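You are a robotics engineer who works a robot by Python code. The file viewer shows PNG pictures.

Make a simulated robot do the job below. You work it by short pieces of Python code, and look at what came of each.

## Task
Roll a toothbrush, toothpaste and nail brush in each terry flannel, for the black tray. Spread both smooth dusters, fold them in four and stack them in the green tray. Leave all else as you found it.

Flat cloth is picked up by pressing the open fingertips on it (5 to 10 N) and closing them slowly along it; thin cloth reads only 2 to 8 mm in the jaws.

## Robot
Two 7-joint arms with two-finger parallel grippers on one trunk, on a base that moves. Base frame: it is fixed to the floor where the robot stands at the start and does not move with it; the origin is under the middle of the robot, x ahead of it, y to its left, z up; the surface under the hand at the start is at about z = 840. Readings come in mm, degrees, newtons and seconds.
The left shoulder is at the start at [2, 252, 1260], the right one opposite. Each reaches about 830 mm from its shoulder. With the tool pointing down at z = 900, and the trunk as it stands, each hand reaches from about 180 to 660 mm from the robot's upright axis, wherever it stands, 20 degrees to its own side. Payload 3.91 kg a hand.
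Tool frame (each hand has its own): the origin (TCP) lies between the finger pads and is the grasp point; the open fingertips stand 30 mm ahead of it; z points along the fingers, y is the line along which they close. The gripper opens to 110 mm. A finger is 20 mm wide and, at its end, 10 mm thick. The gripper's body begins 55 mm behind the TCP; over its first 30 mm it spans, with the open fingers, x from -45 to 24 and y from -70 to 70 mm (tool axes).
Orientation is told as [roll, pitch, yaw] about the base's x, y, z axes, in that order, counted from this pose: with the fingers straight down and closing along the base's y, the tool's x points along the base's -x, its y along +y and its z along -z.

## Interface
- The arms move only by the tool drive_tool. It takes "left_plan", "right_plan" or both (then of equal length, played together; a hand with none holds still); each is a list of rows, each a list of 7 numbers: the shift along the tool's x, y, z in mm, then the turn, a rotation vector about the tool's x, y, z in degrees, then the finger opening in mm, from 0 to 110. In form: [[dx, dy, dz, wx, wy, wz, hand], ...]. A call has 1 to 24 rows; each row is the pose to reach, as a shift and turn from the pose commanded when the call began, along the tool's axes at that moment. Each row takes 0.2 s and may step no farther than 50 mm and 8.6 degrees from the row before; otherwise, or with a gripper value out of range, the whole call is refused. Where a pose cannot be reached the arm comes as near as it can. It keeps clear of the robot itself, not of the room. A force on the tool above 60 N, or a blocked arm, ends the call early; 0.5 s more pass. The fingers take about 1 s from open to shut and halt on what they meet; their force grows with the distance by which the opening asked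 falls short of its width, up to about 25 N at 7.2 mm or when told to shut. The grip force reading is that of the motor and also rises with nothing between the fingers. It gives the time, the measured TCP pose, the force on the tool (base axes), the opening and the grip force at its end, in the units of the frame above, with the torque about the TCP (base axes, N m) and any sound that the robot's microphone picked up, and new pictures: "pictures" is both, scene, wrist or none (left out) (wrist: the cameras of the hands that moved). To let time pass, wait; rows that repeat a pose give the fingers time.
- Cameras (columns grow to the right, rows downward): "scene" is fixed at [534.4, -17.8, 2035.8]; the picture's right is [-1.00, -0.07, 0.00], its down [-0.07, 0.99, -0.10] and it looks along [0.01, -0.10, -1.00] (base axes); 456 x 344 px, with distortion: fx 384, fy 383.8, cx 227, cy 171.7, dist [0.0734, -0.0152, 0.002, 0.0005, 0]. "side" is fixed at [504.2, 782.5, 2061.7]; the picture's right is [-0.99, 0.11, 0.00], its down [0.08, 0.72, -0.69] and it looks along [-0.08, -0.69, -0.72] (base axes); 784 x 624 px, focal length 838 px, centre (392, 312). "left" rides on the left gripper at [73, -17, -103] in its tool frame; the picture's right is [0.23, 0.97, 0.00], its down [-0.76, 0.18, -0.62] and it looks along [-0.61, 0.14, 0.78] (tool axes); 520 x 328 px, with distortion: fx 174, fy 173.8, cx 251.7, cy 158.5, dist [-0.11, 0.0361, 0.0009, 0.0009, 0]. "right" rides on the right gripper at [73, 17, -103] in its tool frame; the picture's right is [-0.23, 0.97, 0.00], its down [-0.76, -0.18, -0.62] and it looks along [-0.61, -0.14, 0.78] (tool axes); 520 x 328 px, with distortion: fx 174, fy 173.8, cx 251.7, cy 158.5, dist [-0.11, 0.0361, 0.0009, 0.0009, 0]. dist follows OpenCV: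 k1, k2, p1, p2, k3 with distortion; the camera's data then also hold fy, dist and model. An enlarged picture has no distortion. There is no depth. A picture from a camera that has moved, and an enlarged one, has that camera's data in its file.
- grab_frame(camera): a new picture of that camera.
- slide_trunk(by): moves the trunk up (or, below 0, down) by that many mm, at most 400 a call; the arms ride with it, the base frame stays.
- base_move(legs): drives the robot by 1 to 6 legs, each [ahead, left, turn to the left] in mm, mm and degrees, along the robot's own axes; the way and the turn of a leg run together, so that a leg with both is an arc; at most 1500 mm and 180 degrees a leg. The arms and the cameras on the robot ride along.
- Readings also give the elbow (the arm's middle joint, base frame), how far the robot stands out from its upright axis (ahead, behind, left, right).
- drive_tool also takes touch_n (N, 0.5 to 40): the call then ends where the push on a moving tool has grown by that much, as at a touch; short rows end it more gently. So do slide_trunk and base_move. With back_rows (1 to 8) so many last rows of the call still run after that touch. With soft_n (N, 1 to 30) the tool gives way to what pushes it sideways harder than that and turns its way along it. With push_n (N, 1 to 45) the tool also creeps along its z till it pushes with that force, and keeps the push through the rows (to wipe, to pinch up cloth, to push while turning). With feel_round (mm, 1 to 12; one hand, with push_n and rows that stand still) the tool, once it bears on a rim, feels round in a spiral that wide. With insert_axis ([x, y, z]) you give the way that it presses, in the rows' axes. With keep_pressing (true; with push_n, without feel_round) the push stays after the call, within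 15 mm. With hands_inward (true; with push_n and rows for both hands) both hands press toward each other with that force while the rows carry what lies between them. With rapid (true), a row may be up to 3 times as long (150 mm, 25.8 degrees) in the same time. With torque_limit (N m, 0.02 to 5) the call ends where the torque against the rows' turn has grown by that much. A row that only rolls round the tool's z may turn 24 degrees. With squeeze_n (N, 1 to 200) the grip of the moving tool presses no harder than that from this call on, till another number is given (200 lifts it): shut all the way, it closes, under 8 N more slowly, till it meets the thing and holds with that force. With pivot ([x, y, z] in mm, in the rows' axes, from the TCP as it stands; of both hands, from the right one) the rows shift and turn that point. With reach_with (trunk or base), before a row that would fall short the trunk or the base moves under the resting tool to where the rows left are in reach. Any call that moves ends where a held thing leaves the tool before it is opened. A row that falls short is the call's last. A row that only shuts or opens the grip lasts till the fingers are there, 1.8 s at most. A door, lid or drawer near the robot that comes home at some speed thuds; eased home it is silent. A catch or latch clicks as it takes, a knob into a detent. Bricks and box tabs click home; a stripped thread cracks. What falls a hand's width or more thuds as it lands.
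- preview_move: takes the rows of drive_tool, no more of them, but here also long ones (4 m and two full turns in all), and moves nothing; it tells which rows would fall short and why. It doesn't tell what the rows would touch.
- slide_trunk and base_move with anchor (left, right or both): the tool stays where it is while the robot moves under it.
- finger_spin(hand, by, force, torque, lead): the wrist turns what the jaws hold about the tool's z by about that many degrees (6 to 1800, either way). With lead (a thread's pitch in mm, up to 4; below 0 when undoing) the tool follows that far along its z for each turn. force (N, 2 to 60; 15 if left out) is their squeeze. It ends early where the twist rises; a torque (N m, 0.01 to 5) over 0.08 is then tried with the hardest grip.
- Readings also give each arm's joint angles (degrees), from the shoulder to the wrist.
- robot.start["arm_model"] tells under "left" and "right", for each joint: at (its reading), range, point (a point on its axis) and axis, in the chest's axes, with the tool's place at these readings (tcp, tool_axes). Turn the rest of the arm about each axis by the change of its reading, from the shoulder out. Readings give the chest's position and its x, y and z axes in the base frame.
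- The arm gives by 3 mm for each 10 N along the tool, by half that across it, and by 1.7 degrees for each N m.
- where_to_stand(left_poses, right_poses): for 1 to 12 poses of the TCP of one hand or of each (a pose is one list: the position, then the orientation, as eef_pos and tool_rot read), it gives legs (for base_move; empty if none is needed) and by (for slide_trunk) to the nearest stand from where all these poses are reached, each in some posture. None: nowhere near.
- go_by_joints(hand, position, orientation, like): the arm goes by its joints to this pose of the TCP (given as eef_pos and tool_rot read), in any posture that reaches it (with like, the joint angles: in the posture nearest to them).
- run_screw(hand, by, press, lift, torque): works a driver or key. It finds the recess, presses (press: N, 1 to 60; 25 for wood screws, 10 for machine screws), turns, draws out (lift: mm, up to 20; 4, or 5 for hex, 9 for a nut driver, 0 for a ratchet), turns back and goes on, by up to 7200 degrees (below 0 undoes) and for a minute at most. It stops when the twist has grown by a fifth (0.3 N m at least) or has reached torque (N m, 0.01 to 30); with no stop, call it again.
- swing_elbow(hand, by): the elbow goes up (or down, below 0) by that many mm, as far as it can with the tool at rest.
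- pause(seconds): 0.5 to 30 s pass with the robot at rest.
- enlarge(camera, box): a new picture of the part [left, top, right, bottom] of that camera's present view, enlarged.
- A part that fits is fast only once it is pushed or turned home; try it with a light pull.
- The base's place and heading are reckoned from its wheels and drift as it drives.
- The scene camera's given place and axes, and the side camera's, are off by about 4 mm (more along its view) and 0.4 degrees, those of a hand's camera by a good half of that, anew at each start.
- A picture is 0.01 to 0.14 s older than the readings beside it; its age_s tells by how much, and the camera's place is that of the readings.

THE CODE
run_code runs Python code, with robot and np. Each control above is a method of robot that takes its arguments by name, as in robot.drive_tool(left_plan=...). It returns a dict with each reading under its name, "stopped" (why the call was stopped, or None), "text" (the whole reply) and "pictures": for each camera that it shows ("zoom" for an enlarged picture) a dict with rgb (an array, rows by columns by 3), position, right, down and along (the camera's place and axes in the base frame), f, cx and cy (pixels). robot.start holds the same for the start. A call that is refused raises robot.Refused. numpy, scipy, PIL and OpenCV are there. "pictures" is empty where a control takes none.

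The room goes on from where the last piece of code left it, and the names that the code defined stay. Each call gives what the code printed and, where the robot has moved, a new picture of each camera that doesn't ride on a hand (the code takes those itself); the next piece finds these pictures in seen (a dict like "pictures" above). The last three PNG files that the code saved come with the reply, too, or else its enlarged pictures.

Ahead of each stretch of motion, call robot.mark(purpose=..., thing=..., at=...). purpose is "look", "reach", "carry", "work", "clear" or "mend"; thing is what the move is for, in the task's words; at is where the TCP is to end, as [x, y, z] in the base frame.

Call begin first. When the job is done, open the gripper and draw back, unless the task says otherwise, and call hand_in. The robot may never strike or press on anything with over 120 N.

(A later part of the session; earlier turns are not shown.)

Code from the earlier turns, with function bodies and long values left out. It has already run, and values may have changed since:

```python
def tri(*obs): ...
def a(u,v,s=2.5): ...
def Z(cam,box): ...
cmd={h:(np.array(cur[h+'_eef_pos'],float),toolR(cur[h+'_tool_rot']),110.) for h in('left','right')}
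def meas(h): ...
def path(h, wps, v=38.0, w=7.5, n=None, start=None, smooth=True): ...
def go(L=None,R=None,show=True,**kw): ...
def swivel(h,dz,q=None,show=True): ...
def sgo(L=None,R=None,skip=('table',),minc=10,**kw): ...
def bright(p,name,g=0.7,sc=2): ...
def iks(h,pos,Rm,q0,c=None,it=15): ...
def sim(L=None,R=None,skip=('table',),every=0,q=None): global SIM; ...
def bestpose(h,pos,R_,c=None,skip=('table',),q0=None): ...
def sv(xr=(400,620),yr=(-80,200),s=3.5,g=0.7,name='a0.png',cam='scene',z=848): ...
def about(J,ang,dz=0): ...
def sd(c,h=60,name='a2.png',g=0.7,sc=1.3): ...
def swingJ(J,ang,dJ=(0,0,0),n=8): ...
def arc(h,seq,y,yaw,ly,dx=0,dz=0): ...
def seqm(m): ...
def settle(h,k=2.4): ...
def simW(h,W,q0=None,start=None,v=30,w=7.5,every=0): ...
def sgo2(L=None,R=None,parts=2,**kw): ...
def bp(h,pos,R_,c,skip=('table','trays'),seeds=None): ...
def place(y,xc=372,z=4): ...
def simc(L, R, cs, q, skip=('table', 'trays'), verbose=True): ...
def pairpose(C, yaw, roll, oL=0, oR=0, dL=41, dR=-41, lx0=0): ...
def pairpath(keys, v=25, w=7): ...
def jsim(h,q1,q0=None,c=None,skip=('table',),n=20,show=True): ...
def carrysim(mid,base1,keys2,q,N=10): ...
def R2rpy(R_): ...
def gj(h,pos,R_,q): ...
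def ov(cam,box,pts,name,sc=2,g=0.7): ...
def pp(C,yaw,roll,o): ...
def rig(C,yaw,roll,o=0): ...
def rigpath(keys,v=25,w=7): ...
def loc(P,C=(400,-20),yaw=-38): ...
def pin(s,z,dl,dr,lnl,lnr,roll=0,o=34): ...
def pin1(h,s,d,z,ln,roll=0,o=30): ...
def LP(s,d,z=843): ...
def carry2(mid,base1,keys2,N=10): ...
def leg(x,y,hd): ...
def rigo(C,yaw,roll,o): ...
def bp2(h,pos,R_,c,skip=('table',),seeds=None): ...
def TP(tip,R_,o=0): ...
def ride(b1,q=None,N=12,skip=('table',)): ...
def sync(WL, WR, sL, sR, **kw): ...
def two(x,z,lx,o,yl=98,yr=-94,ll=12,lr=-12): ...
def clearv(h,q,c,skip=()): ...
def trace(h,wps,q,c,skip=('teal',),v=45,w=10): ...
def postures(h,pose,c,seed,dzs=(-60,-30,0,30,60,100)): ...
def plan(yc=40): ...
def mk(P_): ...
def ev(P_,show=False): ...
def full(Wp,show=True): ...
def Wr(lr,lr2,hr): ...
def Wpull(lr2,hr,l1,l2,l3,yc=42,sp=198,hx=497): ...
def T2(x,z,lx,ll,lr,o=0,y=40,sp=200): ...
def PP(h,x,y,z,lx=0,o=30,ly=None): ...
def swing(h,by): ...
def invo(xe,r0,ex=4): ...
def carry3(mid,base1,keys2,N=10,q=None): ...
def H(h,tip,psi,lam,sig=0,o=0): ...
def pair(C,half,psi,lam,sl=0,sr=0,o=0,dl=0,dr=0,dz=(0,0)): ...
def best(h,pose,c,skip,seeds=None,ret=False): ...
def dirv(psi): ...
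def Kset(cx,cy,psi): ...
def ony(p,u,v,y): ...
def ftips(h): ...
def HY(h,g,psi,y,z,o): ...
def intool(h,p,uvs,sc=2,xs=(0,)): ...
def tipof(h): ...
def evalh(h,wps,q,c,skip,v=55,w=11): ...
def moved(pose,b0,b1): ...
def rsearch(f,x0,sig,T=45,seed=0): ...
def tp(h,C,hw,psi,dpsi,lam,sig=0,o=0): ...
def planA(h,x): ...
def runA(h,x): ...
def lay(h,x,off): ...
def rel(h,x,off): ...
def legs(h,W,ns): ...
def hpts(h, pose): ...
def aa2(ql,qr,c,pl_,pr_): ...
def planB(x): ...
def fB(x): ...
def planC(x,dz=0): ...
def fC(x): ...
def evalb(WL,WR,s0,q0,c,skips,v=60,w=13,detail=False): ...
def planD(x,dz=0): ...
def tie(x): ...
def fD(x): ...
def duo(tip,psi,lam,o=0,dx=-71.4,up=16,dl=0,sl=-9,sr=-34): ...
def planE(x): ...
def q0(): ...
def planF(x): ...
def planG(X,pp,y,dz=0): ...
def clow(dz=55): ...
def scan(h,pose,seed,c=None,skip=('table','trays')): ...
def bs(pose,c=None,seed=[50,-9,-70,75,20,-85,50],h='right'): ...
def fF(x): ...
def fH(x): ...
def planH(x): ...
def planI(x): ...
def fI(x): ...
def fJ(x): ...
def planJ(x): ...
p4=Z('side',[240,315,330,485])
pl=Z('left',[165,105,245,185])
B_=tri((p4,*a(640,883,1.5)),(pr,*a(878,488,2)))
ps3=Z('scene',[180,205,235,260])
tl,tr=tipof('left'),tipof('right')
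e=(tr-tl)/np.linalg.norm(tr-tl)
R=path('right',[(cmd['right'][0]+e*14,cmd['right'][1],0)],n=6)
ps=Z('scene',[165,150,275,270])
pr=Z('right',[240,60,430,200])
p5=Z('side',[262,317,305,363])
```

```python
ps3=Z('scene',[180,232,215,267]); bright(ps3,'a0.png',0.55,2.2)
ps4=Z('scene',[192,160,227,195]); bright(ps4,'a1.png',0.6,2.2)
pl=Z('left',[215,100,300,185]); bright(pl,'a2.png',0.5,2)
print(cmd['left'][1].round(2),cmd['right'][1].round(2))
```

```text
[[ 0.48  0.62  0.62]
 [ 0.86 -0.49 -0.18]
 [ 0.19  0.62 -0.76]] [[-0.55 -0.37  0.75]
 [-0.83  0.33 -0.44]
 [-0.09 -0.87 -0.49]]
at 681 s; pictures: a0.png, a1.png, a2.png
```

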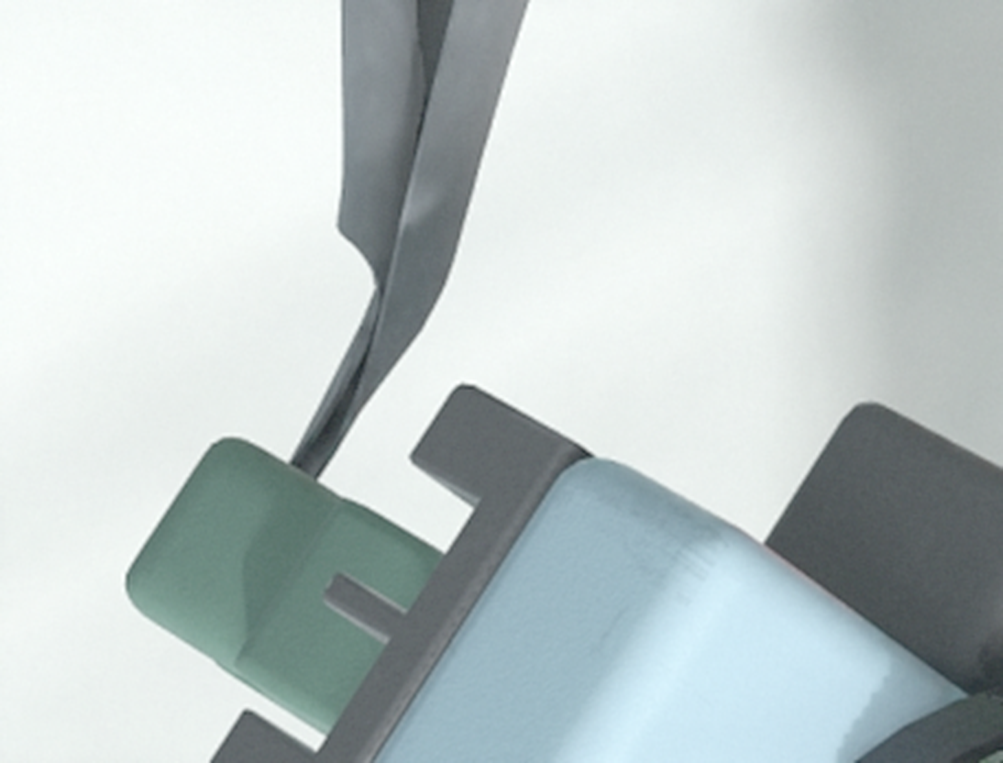

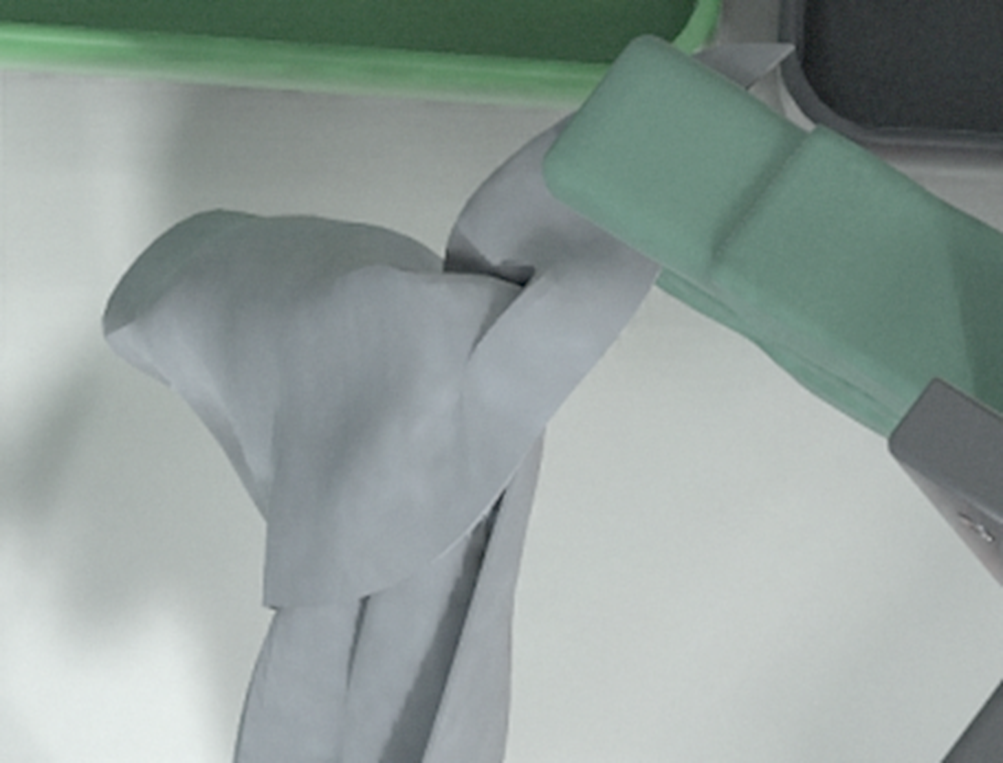

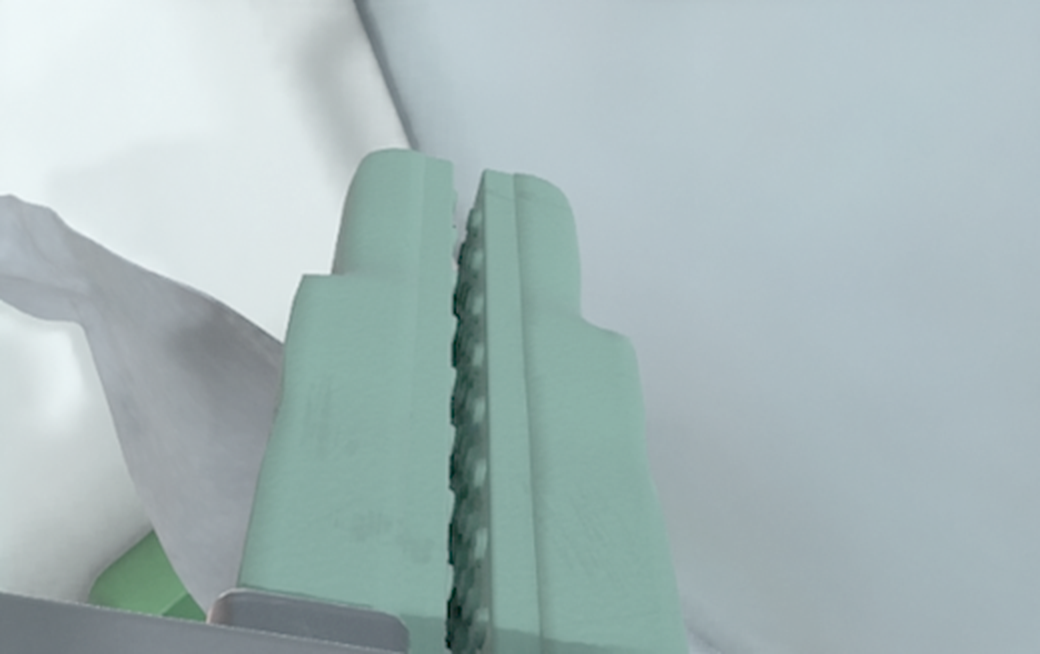

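```python
qr=q0()['right']; ql=q0()['left']
for P in[(555,-122,1095),(500,-122,1090),(450,-125,1090)]:
    for ps,lam,sg in[(-30,-45,0),(-30,-30,-10),(-60,-20,-25),(-80,0,-40),(-90,10,-50),(-10,-30,-20),(-45,0,-30)]:
        b=bs(H('right',P,ps,lam,sg,0),None,qr); print('R',P,ps,lam,sg,None if b is None else (b[0],b[3],b[4]))
for P in[(613,98,1110),(580,98,1100)]:
    for ps,lam,sg in[(-20,-20,-20),(-10,0,-30),(-20,-10,-10),(0,-20,-35)]:
        b=bs(H('left',P,ps,lam,sg,0),None,ql,'left'); print('L',P,ps,lam,sg,None if b is None else (b[0],b[3],b[4]))
```

```text
R (555, -122, 1095) -30 -45 0 (37, [74, -9, -66, 84, 18, -99, -23], [213, -248, 1145])
R (555, -122, 1095) -30 -30 -10 (40, [127, -8, -125, 80, 98, -44, -7], [199, -245, 1407])
R (555, -122, 1095) -60 -20 -25 (38, [128, -8, -127, 81, 101, -41, 20], [196, -247, 1411])
R (555, -122, 1095) -80 0 -40 (36, [60, -9, -40, 89, 26, -92, 11], [184, -237, 1081])
R (555, -122, 1095) -90 10 -50 (44, [52, -8, -39, 96, 19, -83, 24], [158, -229, 1044])
R (555, -122, 1095) -10 -30 -20 (19, [132, -7, -140, 81, 156, -20, -75], [184, -251, 1430])
R (555, -122, 1095) -45 0 -30 (-7, [126, -6, -136, 68, 162, -39, -42], [197, -263, 1398])
R (500, -122, 1090) -30 -45 0 (40, [127, -8, -121, 99, 68, -64, 24], [198, -246, 1409])
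R (500, -122, 1090) -30 -30 -10 (36, [135, -6, -129, 96, 94, -39, 5], [174, -249, 1445])
R (500, -122, 1090) -60 -20 -25 (35, [135, -5, -130, 96, 95, -35, 33], [171, -250, 1449])
R (500, -122, 1090) -80 0 -40 (47, [52, -7, -38, 103, 23, -100, 12], [156, -233, 1044])
R (500, -122, 1090) -90 10 -50 (55, [44, -6, -38, 110, 16, -90, 23], [126, -223, 1011])
R (500, -122, 1090) -10 -30 -20 (28, [54, -10, -31, 97, 31, -104, -67], [168, -224, 1054])
R (500, -122, 1090) -45 0 -30 (7, [59, -12, -27, 86, 38, -110, -27], [188, -223, 1081])
R (450, -125, 1090) -30 -45 0 (37, [133, -6, -122, 111, 67, -64, 33], [180, -248, 1437])
R (450, -125, 1090) -30 -30 -10 (32, [142, -4, -132, 108, 89, -34, 16], [149, -242, 1480])
R (450, -125, 1090) -60 -20 -25 (36, [142, -3, -132, 109, 88, -31, 45], [146, -249, 1479])
R (450, -125, 1090) -80 0 -40 (34, [47, -4, -38, 115, 23, -106, 13], [133, -239, 1023])
R (450, -125, 1090) -90 10 -50 (57, [40, -3, -38, 121, 16, -96, 24], [100, -228, 992])
R (450, -125, 1090) -10 -30 -20 (25, [50, -4, -33, 109, 35, -108, -61], [144, -246, 1036])
R (450, -125, 1090) -45 0 -30 (4, [55, -6, -31, 99, 46, -113, -19], [162, -252, 1059])
L (613, 98, 1110) -20 -20 -20 (48, [137, 43, -133, 113, 86, -81, -12], [481, 339, 1408])
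L (613, 98, 1110) -10 0 -30 (10, [134, 27, -141, 89, 113, -90, -26], [480, 249, 1422])
L (613, 98, 1110) -20 -10 -10 (26, [141, 45, -138, 107, 102, -73, -27], [473, 354, 1417])
L (613, 98, 1110) 0 -20 -35 (29, [132, 26, -139, 96, 101, -93, 2], [480, 237, 1419])
L (580, 98, 1100) -20 -20 -20 (82, [130, 47, -123, 119, 82, -89, -6], [493, 349, 1378])
L (580, 98, 1100) -10 0 -30 (45, [130, 32, -133, 97, 108, -94, -17], [490, 268, 1404])
L (580, 98, 1100) -20 -10 -10 (59, [137, 49, -131, 114, 97, -78, -20], [480, 368, 1395])
L (580, 98, 1100) 0 -20 -35 (59, [128, 30, -130, 102, 97, -100, 9], [493, 252, 1396])
at 681 s; pictures: none, as the robot has not moved
```

```python
def planJ(x):
    C_=np.array([535+x[0],-2+x[1],0]); p_=-14+x[2]; d_=dirv(p_); u_=dirv(p_+90)
    K=[(125,1075),(20,975),(-70,895),(-115,852)]
    oL=[(-30+x[3],-45+x[4],-12+x[5]),(-15+x[6],-25+x[7],-20+x[8]),(0+x[9],-12+x[10],-28+x[11]),(10+x[12],-6+x[13],-28+x[14])]
    oR=[(-42+x[15],-58+x[16],-10+x[17]),(-48+x[18],-28+x[19],-18+x[20]),(-55+x[21],-8+x[22],-18+x[23]),(-58+x[24],0+x[25],-12+x[26])]
    WL=[H('left',C_+d_*k[0]+u_*115+[0,0,k[1]],*o,0) for k,o in zip(K,oL)]
    WR=[H('right',C_+d_*(k[0]+(0 if i<1 else 10))-u_*108+[-3,0,k[1]-(10 if i<1 else 2)],*o,0) for i,(k,o) in enumerate(zip(K,oR))]
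    return WL,WR
sJ=np.array([8,4,3]+[8]*24,float)
def fJ(x):
    if abs(x[0])>20 or abs(x[1])>10 or abs(x[2])>8: return -1e9
    m,_=evalb(*planJ(x),cmd,q0(),None,('table',),v=70,w=16); return np.minimum(m,30).min()*2+np.minimum(m,30).mean()*4-0.35*np.sum((x/sJ)**2)
xJ=rsearch(fJ,np.zeros(27),sJ*.8,T=130); print(xJ.round(0))
WL,WR=planJ(xJ); m,q=evalb(WL,WR,cmd,q0(),None,('table',),detail=True)
```

```text
evals 1751 score 179.7
[-1. -1. -0.  2.  1.  1. -0. -0.  2.  2. -1. -3.  1.  1. -1.  2.  1. -3.
 -0. -1.  1.  1.  0. -1. -0. -1. -0.]
0 (31, 'brail hand') (30, 'j2') 96 [75, 61, -69, 118, 39, -84, -27] [70, -10, -69, 72, 4, -77, -18] [208, -236, 1124]
1 (53, 'jl') (39, 'j2') 57 [86, 53, -94, 120, 52, -100, 0] [58, -6, -61, 84, 19, -90, -14] [171, -244, 1066]
2 (47, 'jl') (39, 'frame up') 49 [85, 40, -108, 110, 71, -103, 23] [45, 0, -56, 93, 28, -93, -8] [111, -246, 1006]
3 (54, 'err') (51, 'frame up') 64 [79, 42, -107, 109, 75, -96, 28] [40, 0, -56, 92, 28, -97, -3] [92, -234, 989]
at 681 s; pictures: none, as the robot has not moved
```

```python
robot.mark(purpose='work',thing='grey duster',at=[float(v) for v in WL[3][0].round()])
L,R=sync(WL[:2],WR[:2],cmd['left'],cmd['right'],v=22,w=6)
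r=sgo(L,R,skip=('table',),minc=10)
ps=sv((440,740),(-160,160),2.8,z=845,name='a0.png')
pr=robot.grab_frame(camera='right')['pictures']['right']; bright(pr,'a1.png',0.6,2)
sd([620,-20,880],140,'a2.png');
```

```text
sim left {'c': (16, 'brail', 'hand', 3), 's': 192, 'e': 0} [  81.   53.  -89.  120.   50. -102.   -2.] [ 505.  365. 1199.]
sim right {'c': (33, 'frame', 'up', 0), 's': 98, 'e': 0} [ 58.  -6. -61.  84.  19. -90. -14.] [ 171. -244. 1066.]
sim arm-arm 19
preview: every row is in reach
t=684.0 stop=None
 l p=[568.3, 97.3, 997.0] rpy=[26.0, 16.4, -97.2] w=1.8 gf=15.0 F=[0.0, -0.5, 0.3] q=[68, 52, -74, 119, 44, -107, -8] el=[493, 368, 1158] clr=[(106, 'brail', 'fore'), (161, 'bwall', 'hand')]
 r p=[516.4, -111.1, 998.0] rpy=[-29.7, -14.9, 50.0] w=1.8 gf=14.4 F=[-0.6, 0.8, 0.0] q=[58, -6, -60, 84, 18, -90, -14] el=[169, -241, 1064] clr=[(39, 'frame', 'up'), (57, 'rwall', 'up')] ["left joints allow a turn about the tool's z of: [180.0, -190.0]", "right joints allow a turn about the tool's z of: [50.0, -200.0]", 'stops so far: 3']
at 684 s; pictures: scene, side, a0.png, a1.png, a2.png
```

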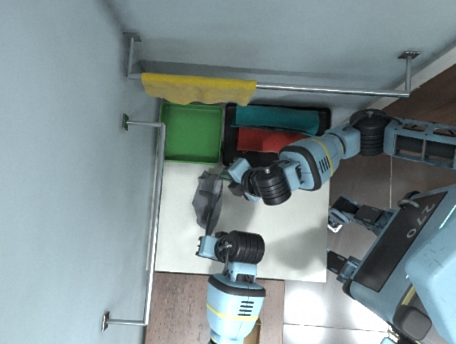

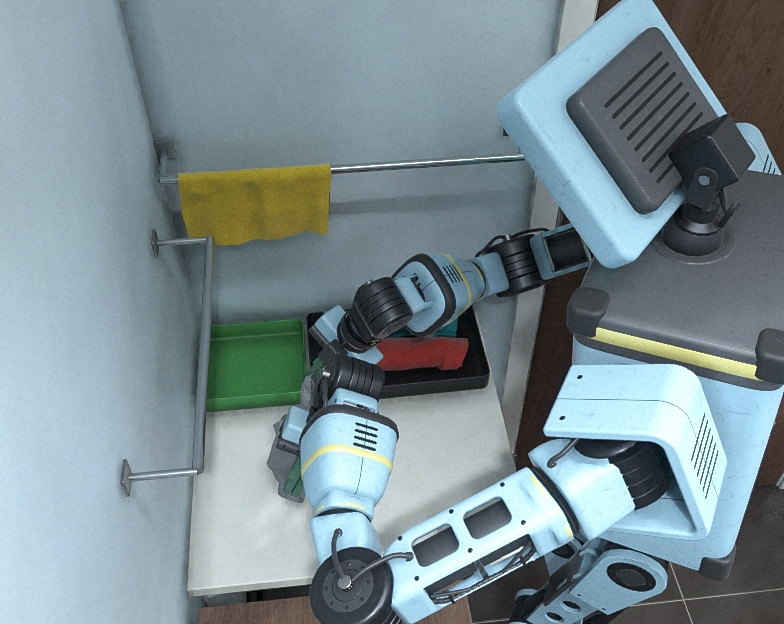

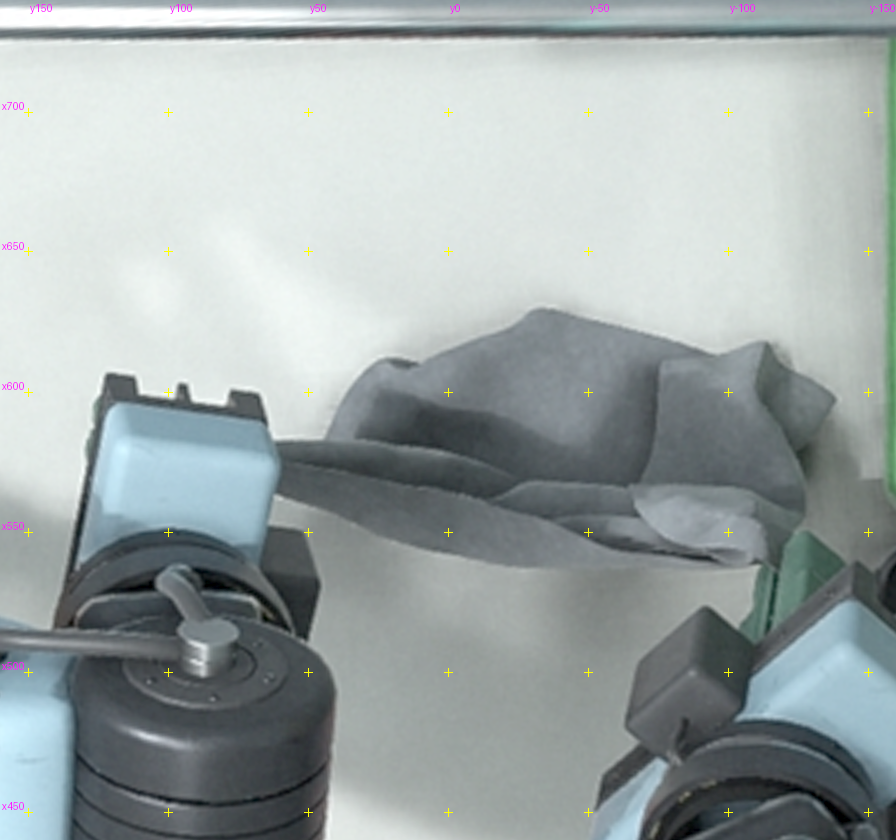

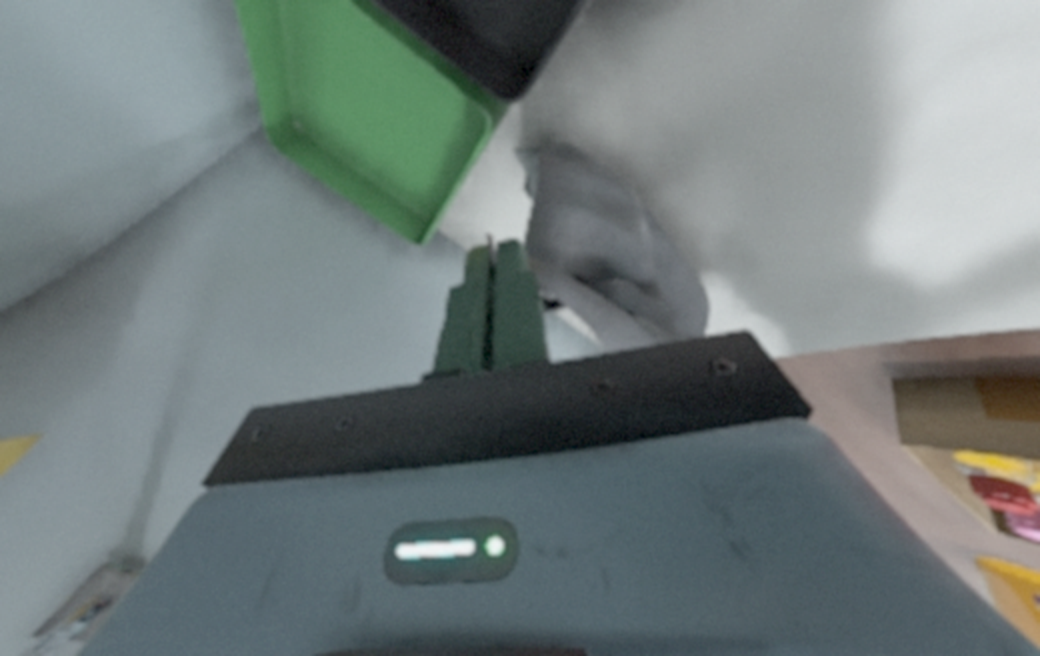

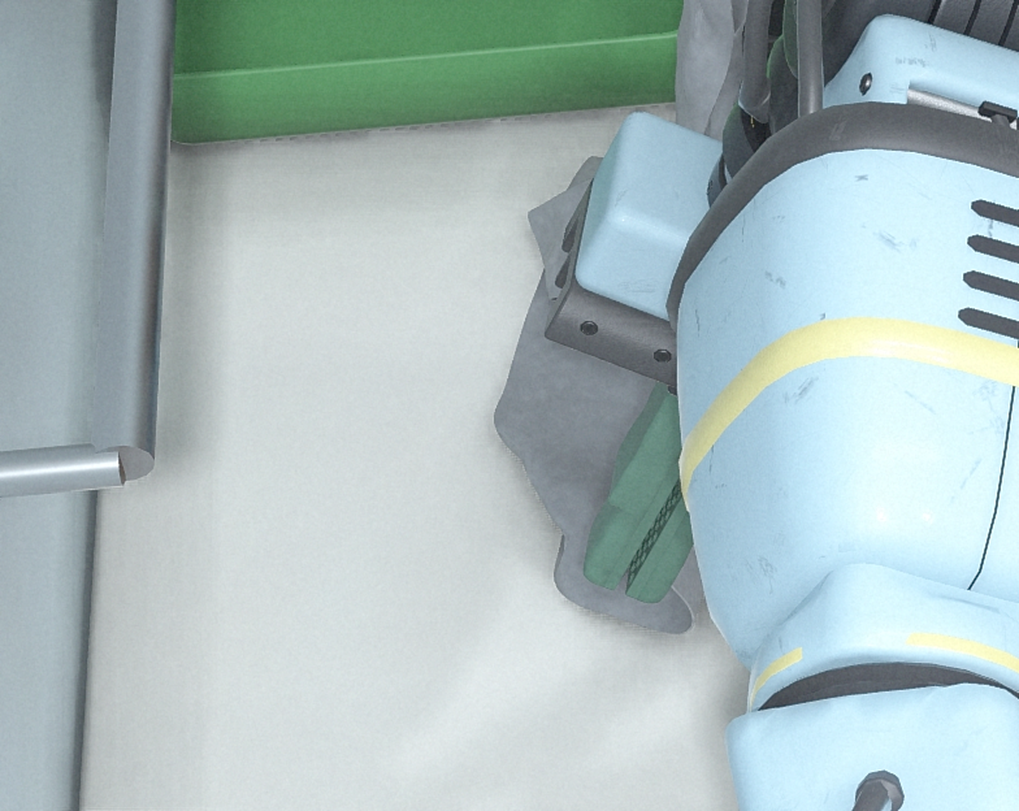

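```python
L,R=sync(WL[2:],WR[2:],cmd['left'],cmd['right'],v=22,w=6)
r=sgo(L,R,skip=('table',),minc=10)
ps=sv((380,680),(-160,160),3,z=848,name='a0.png')
pr=robot.grab_frame(camera='right')['pictures']['right']; bright(pr,'a1.png',0.6,2)
sd([520,0,860],140,'a2.png');
```

```text
sim left {'c': (106, 'brail', 'fore', 0), 's': 206, 'e': 0} [  75.   42. -102.  109.   73.  -99.   27.] [ 504.  312. 1157.]
sim right {'c': (37, 'frame', 'up', 1), 's': 67, 'e': 0} [ 39.  -0. -56.  92.  28. -97.  -4.] [  91. -231.  988.]
sim arm-arm 11
preview: every row is in reach
t=686.9 stop=None
 l p=[451.5, 121.2, 875.7] rpy=[5.6, 28.4, -76.6] w=1.8 gf=14.9 F=[-0.1, -0.1, 1.9] q=[74, 42, -101, 109, 72, -100, 26] el=[503, 314, 1151] clr=[(133, 'brail', 'up'), (150, 'counter', 'hand')]
 r p=[395.8, -84.9, 879.2] rpy=[-1.0, -12.0, 32.2] w=1.8 gf=15.6 F=[-0.6, 0.7, 0.0] q=[40, 0, -56, 92, 28, -97, -3] el=[92, -235, 989] clr=[(45, 'frame', 'up'), (56, 'trays', 'hand')] ["left joints allow a turn about the tool's z of: [200.0, -150.0]", "right joints allow a turn about the tool's z of: [50.0, -200.0]", 'stops so far: 3']
at 687 s; pictures: scene, side, a0.png, a1.png, a2.png
```

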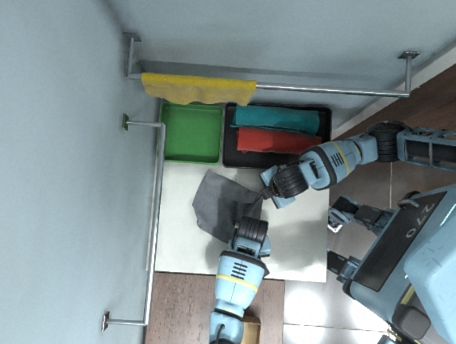

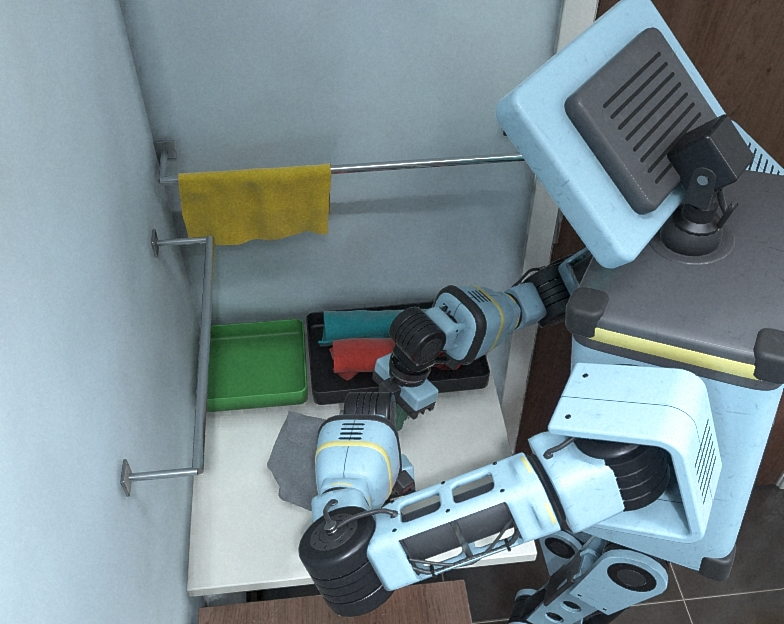

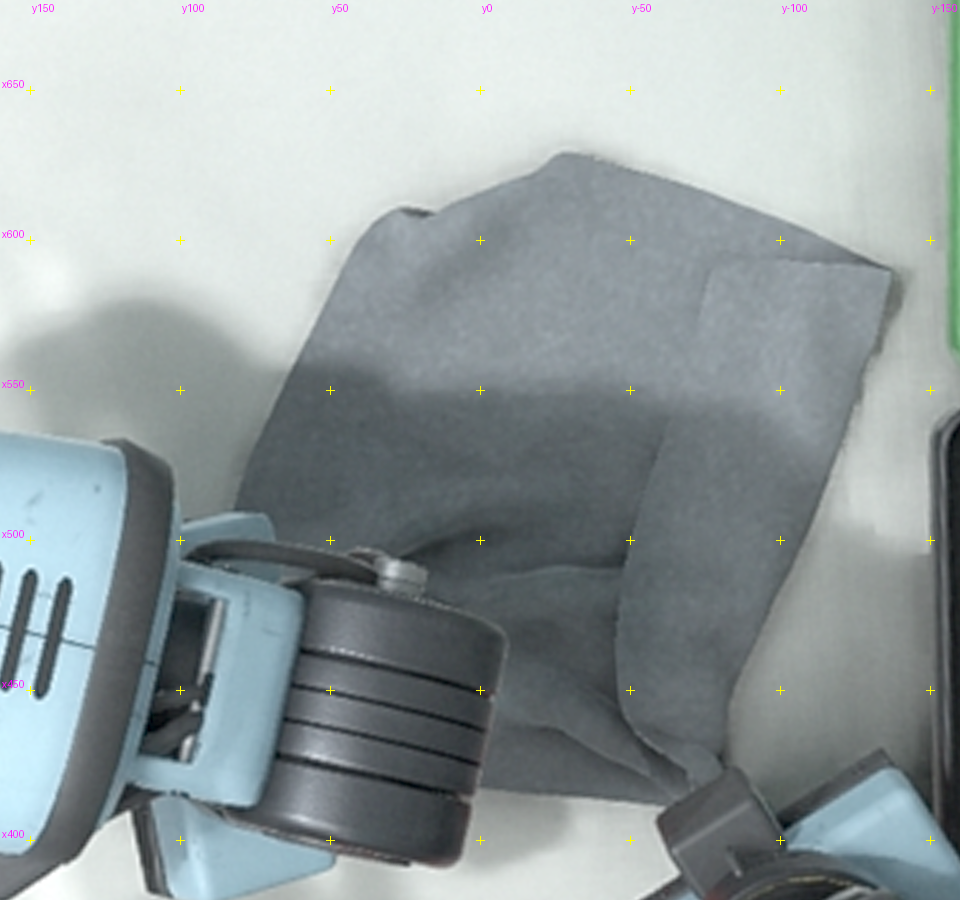

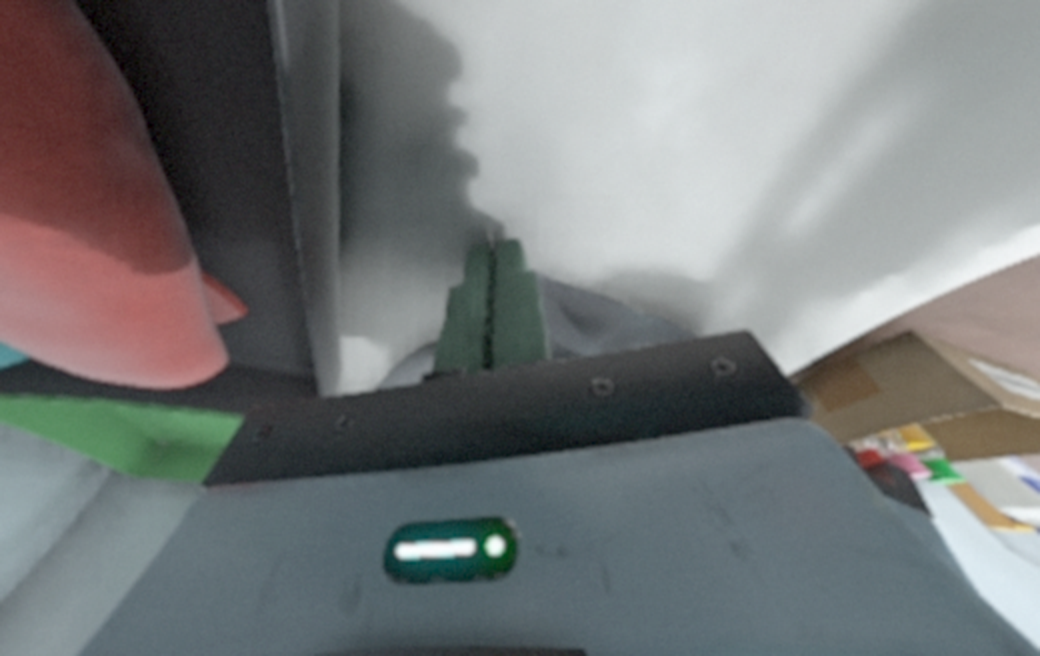

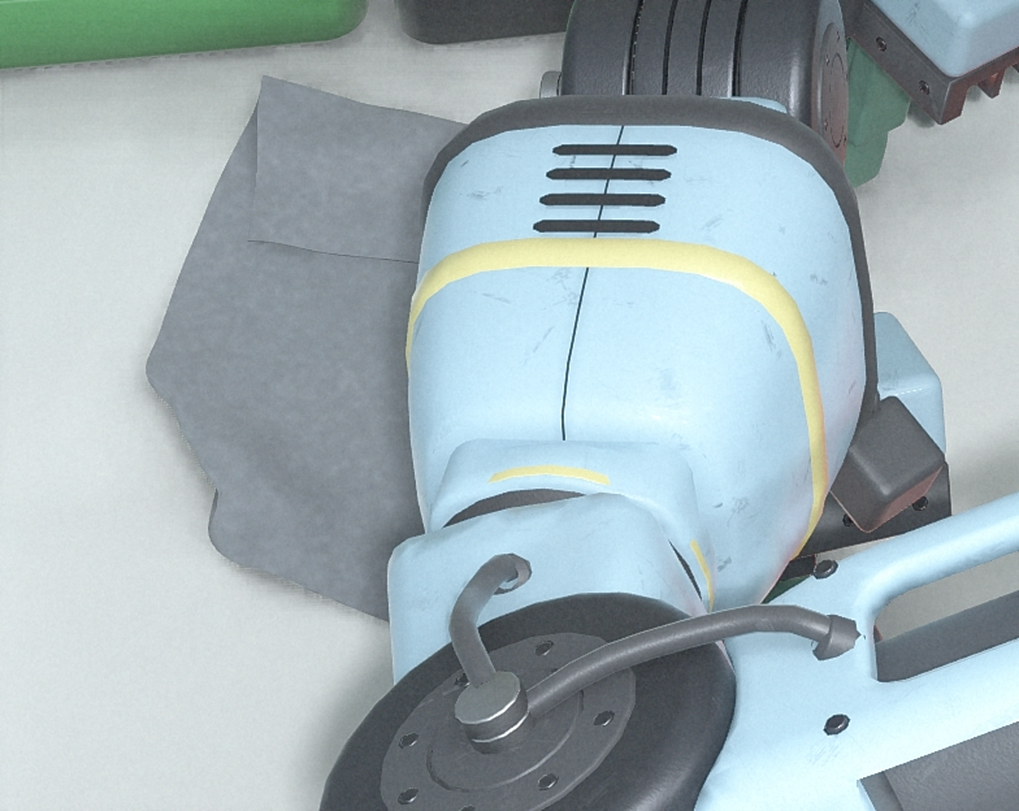

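```python
tl,tr=tipof('left'),tipof('right'); print(tl,tr,np.linalg.norm(tl-tr))
WL=[H('left',tl+[-22,-2,-1],6,-6,-30,0)]; WR=[H('right',tr+[-52,10,-2],-64,0,-12,0)]
print(np.linalg.norm((tl+[-22,-2,-1])-(tr+[-52,10,-2])))
m,q=evalb(WL,WR,cmd,q0(),None,('table',),v=15,detail=True)
if m.min()>25:
    robot.mark(purpose='work',thing='grey duster',at=[float(v) for v in WR[0][0].round()])
    L,R=sync(WL,WR,cmd['left'],cmd['right'],v=14,w=6)
    r=sgo(L,R,skip=('table',),minc=10)
    ps=sv((320,660),(-160,160),2.8,z=848,name='a0.png')
    pl=robot.grab_frame(camera='left')['pictures']['left']; bright(pl,'a1.png',0.6,2)
```

```text
[451.53502062 136.87533098 852.        ] [402.42086372 -81.53365358 850.        ] 223.87202804593454
221.07175017656203
0 (50, 'jl') (49, 'frame up') 64 [74, 40, -102, 112, 71, -102, 29] [33, 4, -57, 104, 25, -101, 6] [53, -235, 967]
sim left {'c': (130, 'brail', 'up', 2), 's': 187, 'e': 0.1} [  74.   40. -102.  112.   71. -102.   29.] [ 502.  302. 1145.]
sim right {'c': (44, 'frame', 'up', 1), 's': 67, 'e': 0.3} [  33.    4.  -57.  104.   25. -101.    6.] [  53. -235.  967.]
sim arm-arm 26
preview: every row is in reach
t=688.1 stop=None
 l p=[428.0, 119.2, 874.5] rpy=[6.7, 29.4, -80.3] w=1.8 gf=15.3 F=[0.0, 0.1, 3.3] q=[74, 40, -102, 112, 71, -102, 29] el=[502, 303, 1144] clr=[(132, 'brail', 'up'), (151, 'counter', 'hand')]
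 r p=[343.5, -74.7, 877.4] rpy=[-0.1, -12.0, 26.0] w=1.8 gf=14.9 F=[-0.7, 0.5, 0.1] q=[33, 4, -57, 104, 25, -101, 6] el=[53, -235, 967] clr=[(46, 'frame', 'up'), (58, 'trays', 'hand')] ["left joints allow a turn about the tool's z of: [200.0, -150.0]", "right joints allow a turn about the tool's z of: [50.0, -240.0]", 'stops so far: 3']
at 688 s; pictures: scene, side, a0.png, a1.png
```

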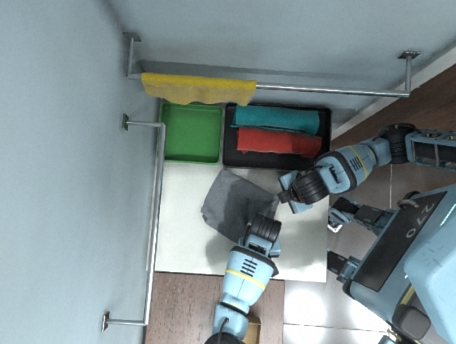

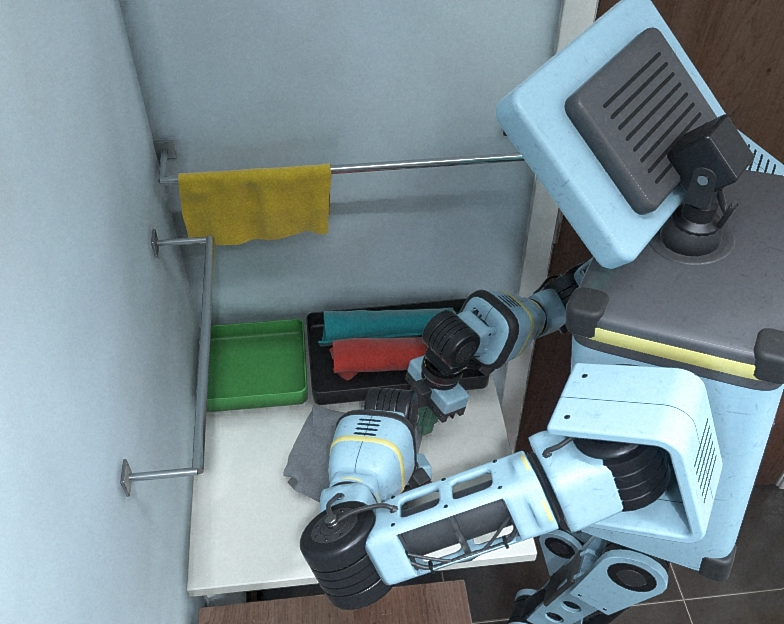

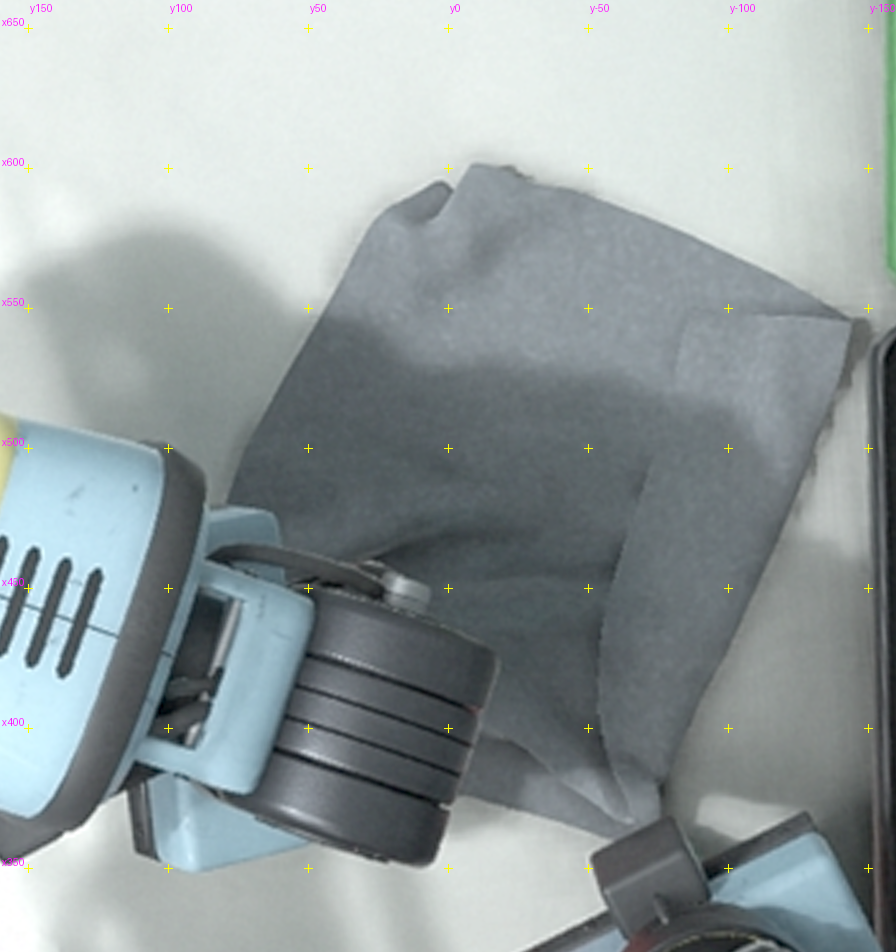

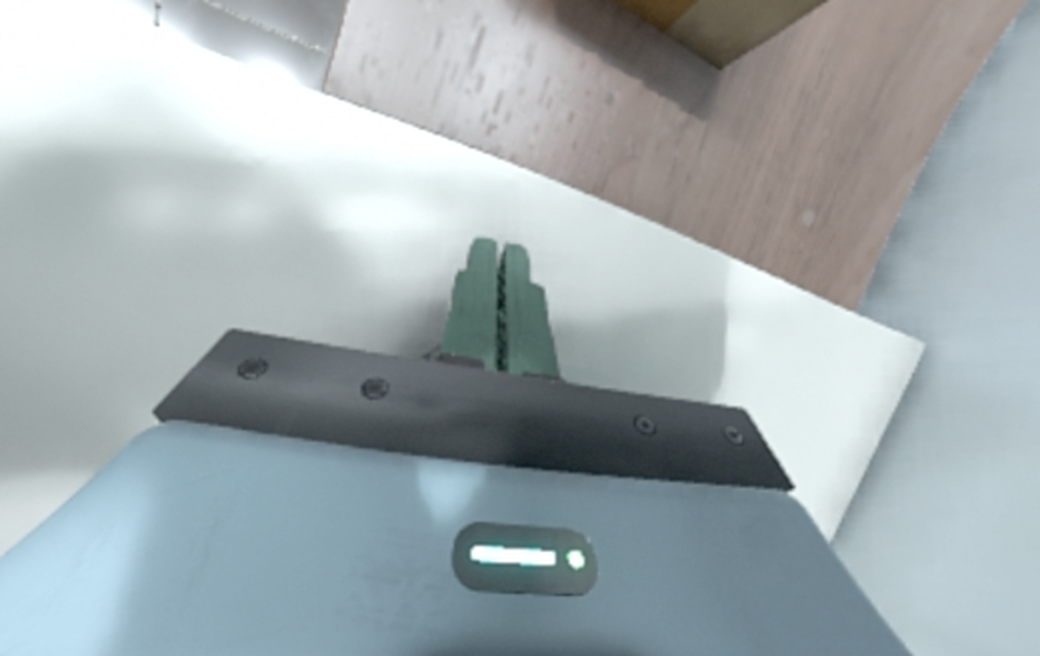

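```python
tl,tr=tipof('left'),tipof('right')
WL=[H('left',tl+[0,1,1],6,-6,-30,24),H('left',tl+[-6,14,22],2,-8,-28,30),H('left',[560,125,925],-50,-20,5,34)]
WR=[H('right',tr+[-1,-1,-1],-64,0,-12,30),H('right',tr+[-16,-8,16],-68,0,-16,36),H('right',[322,-55,890],-85,0,-26,36)]
m,q=evalb(WL,WR,cmd,q0(),None,('table',),v=40,w=10,detail=True)
```

```text
0 (50, 'jl') (51, 'frame up') 65 [74, 40, -102, 113, 71, -102, 29] [33, 4, -57, 104, 25, -101, 5] [52, -236, 967]
1 (44, 'jl') (50, 'frame up') 87 [76, 44, -103, 121, 68, -103, 30] [30, 7, -56, 112, 23, -101, 9] [29, -244, 960]
2 (52, 'err') (30, 'self') 106 [86, 75, -102, 121, 68, -53, -56] [23, 6, -59, 122, 7, -100, 26] [-1, -214, 942]
at 688 s; pictures: none, as the robot has not moved
```

```python
WR[2]=H('right',[335,-78,893],-72,0,-20,36)
m,q=evalb(WL,WR,cmd,q0(),None,('table',),v=40,w=10,detail=True)
robot.mark(purpose='clear',thing='grey duster',at=[float(v) for v in WL[2][0].round()])
L=legs('left',WL[:2],[3,2]); R=legs('right',WR[:2],[3,2])
L2,R2=sync(WL[2:],WR[2:],WL[1],WR[1],v=38,w=7.5)
r=sgo(L+L2,R+R2,skip=('table',),minc=10)
ps=sv((320,660),(-160,170),2.8,z=845,name='a0.png')
sd([470,0,850],150,'a2.png');
```

```text
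0 (50, 'jl') (51, 'frame up') 65 [74, 40, -102, 113, 71, -102, 29] [33, 4, -57, 104, 25, -101, 5] [52, -236, 967]
1 (44, 'jl') (50, 'frame up') 87 [76, 44, -103, 121, 68, -103, 30] [30, 7, -56, 112, 23, -101, 9] [29, -244, 960]
2 (52, 'err') (46, 'jl') 108 [86, 75, -102, 121, 68, -53, -56] [30, 7, -54, 117, 21, -103, 13] [27, -241, 958]
sim left {'c': (88, 'brail', 'wrist', 14), 's': 171, 'e': 0} [  87.   75. -103.  121.   68.  -53.  -56.] [ 454.  477. 1232.]
sim right {'c': (45, 'frame', 'up', 3), 's': 67, 'e': 0} [  30.    7.  -54.  117.   21. -103.   13.] [  27. -241.  958.]
sim arm-arm 27
preview: every row is in reach
t=692.2 stop=None
 l p=[556.3, 134.5, 949.7] rpy=[19.9, -5.4, -141.6] w=32.5 gf=0.2 F=[-0.1, 0.0, 0.0] q=[85, 75, -102, 120, 69, -52, -57] el=[454, 477, 1230] clr=[(88, 'brail', 'wrist'), (130, 'box', 'hand')]
 r p=[324.5, -81.8, 921.0] rpy=[0.0, -20.0, 17.9] w=35.5 gf=0.2 F=[-0.6, 0.5, 0.2] q=[30, 7, -54, 117, 21, -103, 13] el=[26, -241, 958] clr=[(48, 'frame', 'up'), (57, 'rwall', 'up')] ["left joints allow a turn about the tool's z of: [120.0, -230.0]", "right joints allow a turn about the tool's z of: [50.0, -280.0]", 'stops so far: 3']
at 692 s; pictures: scene, side, a0.png, a2.png
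```

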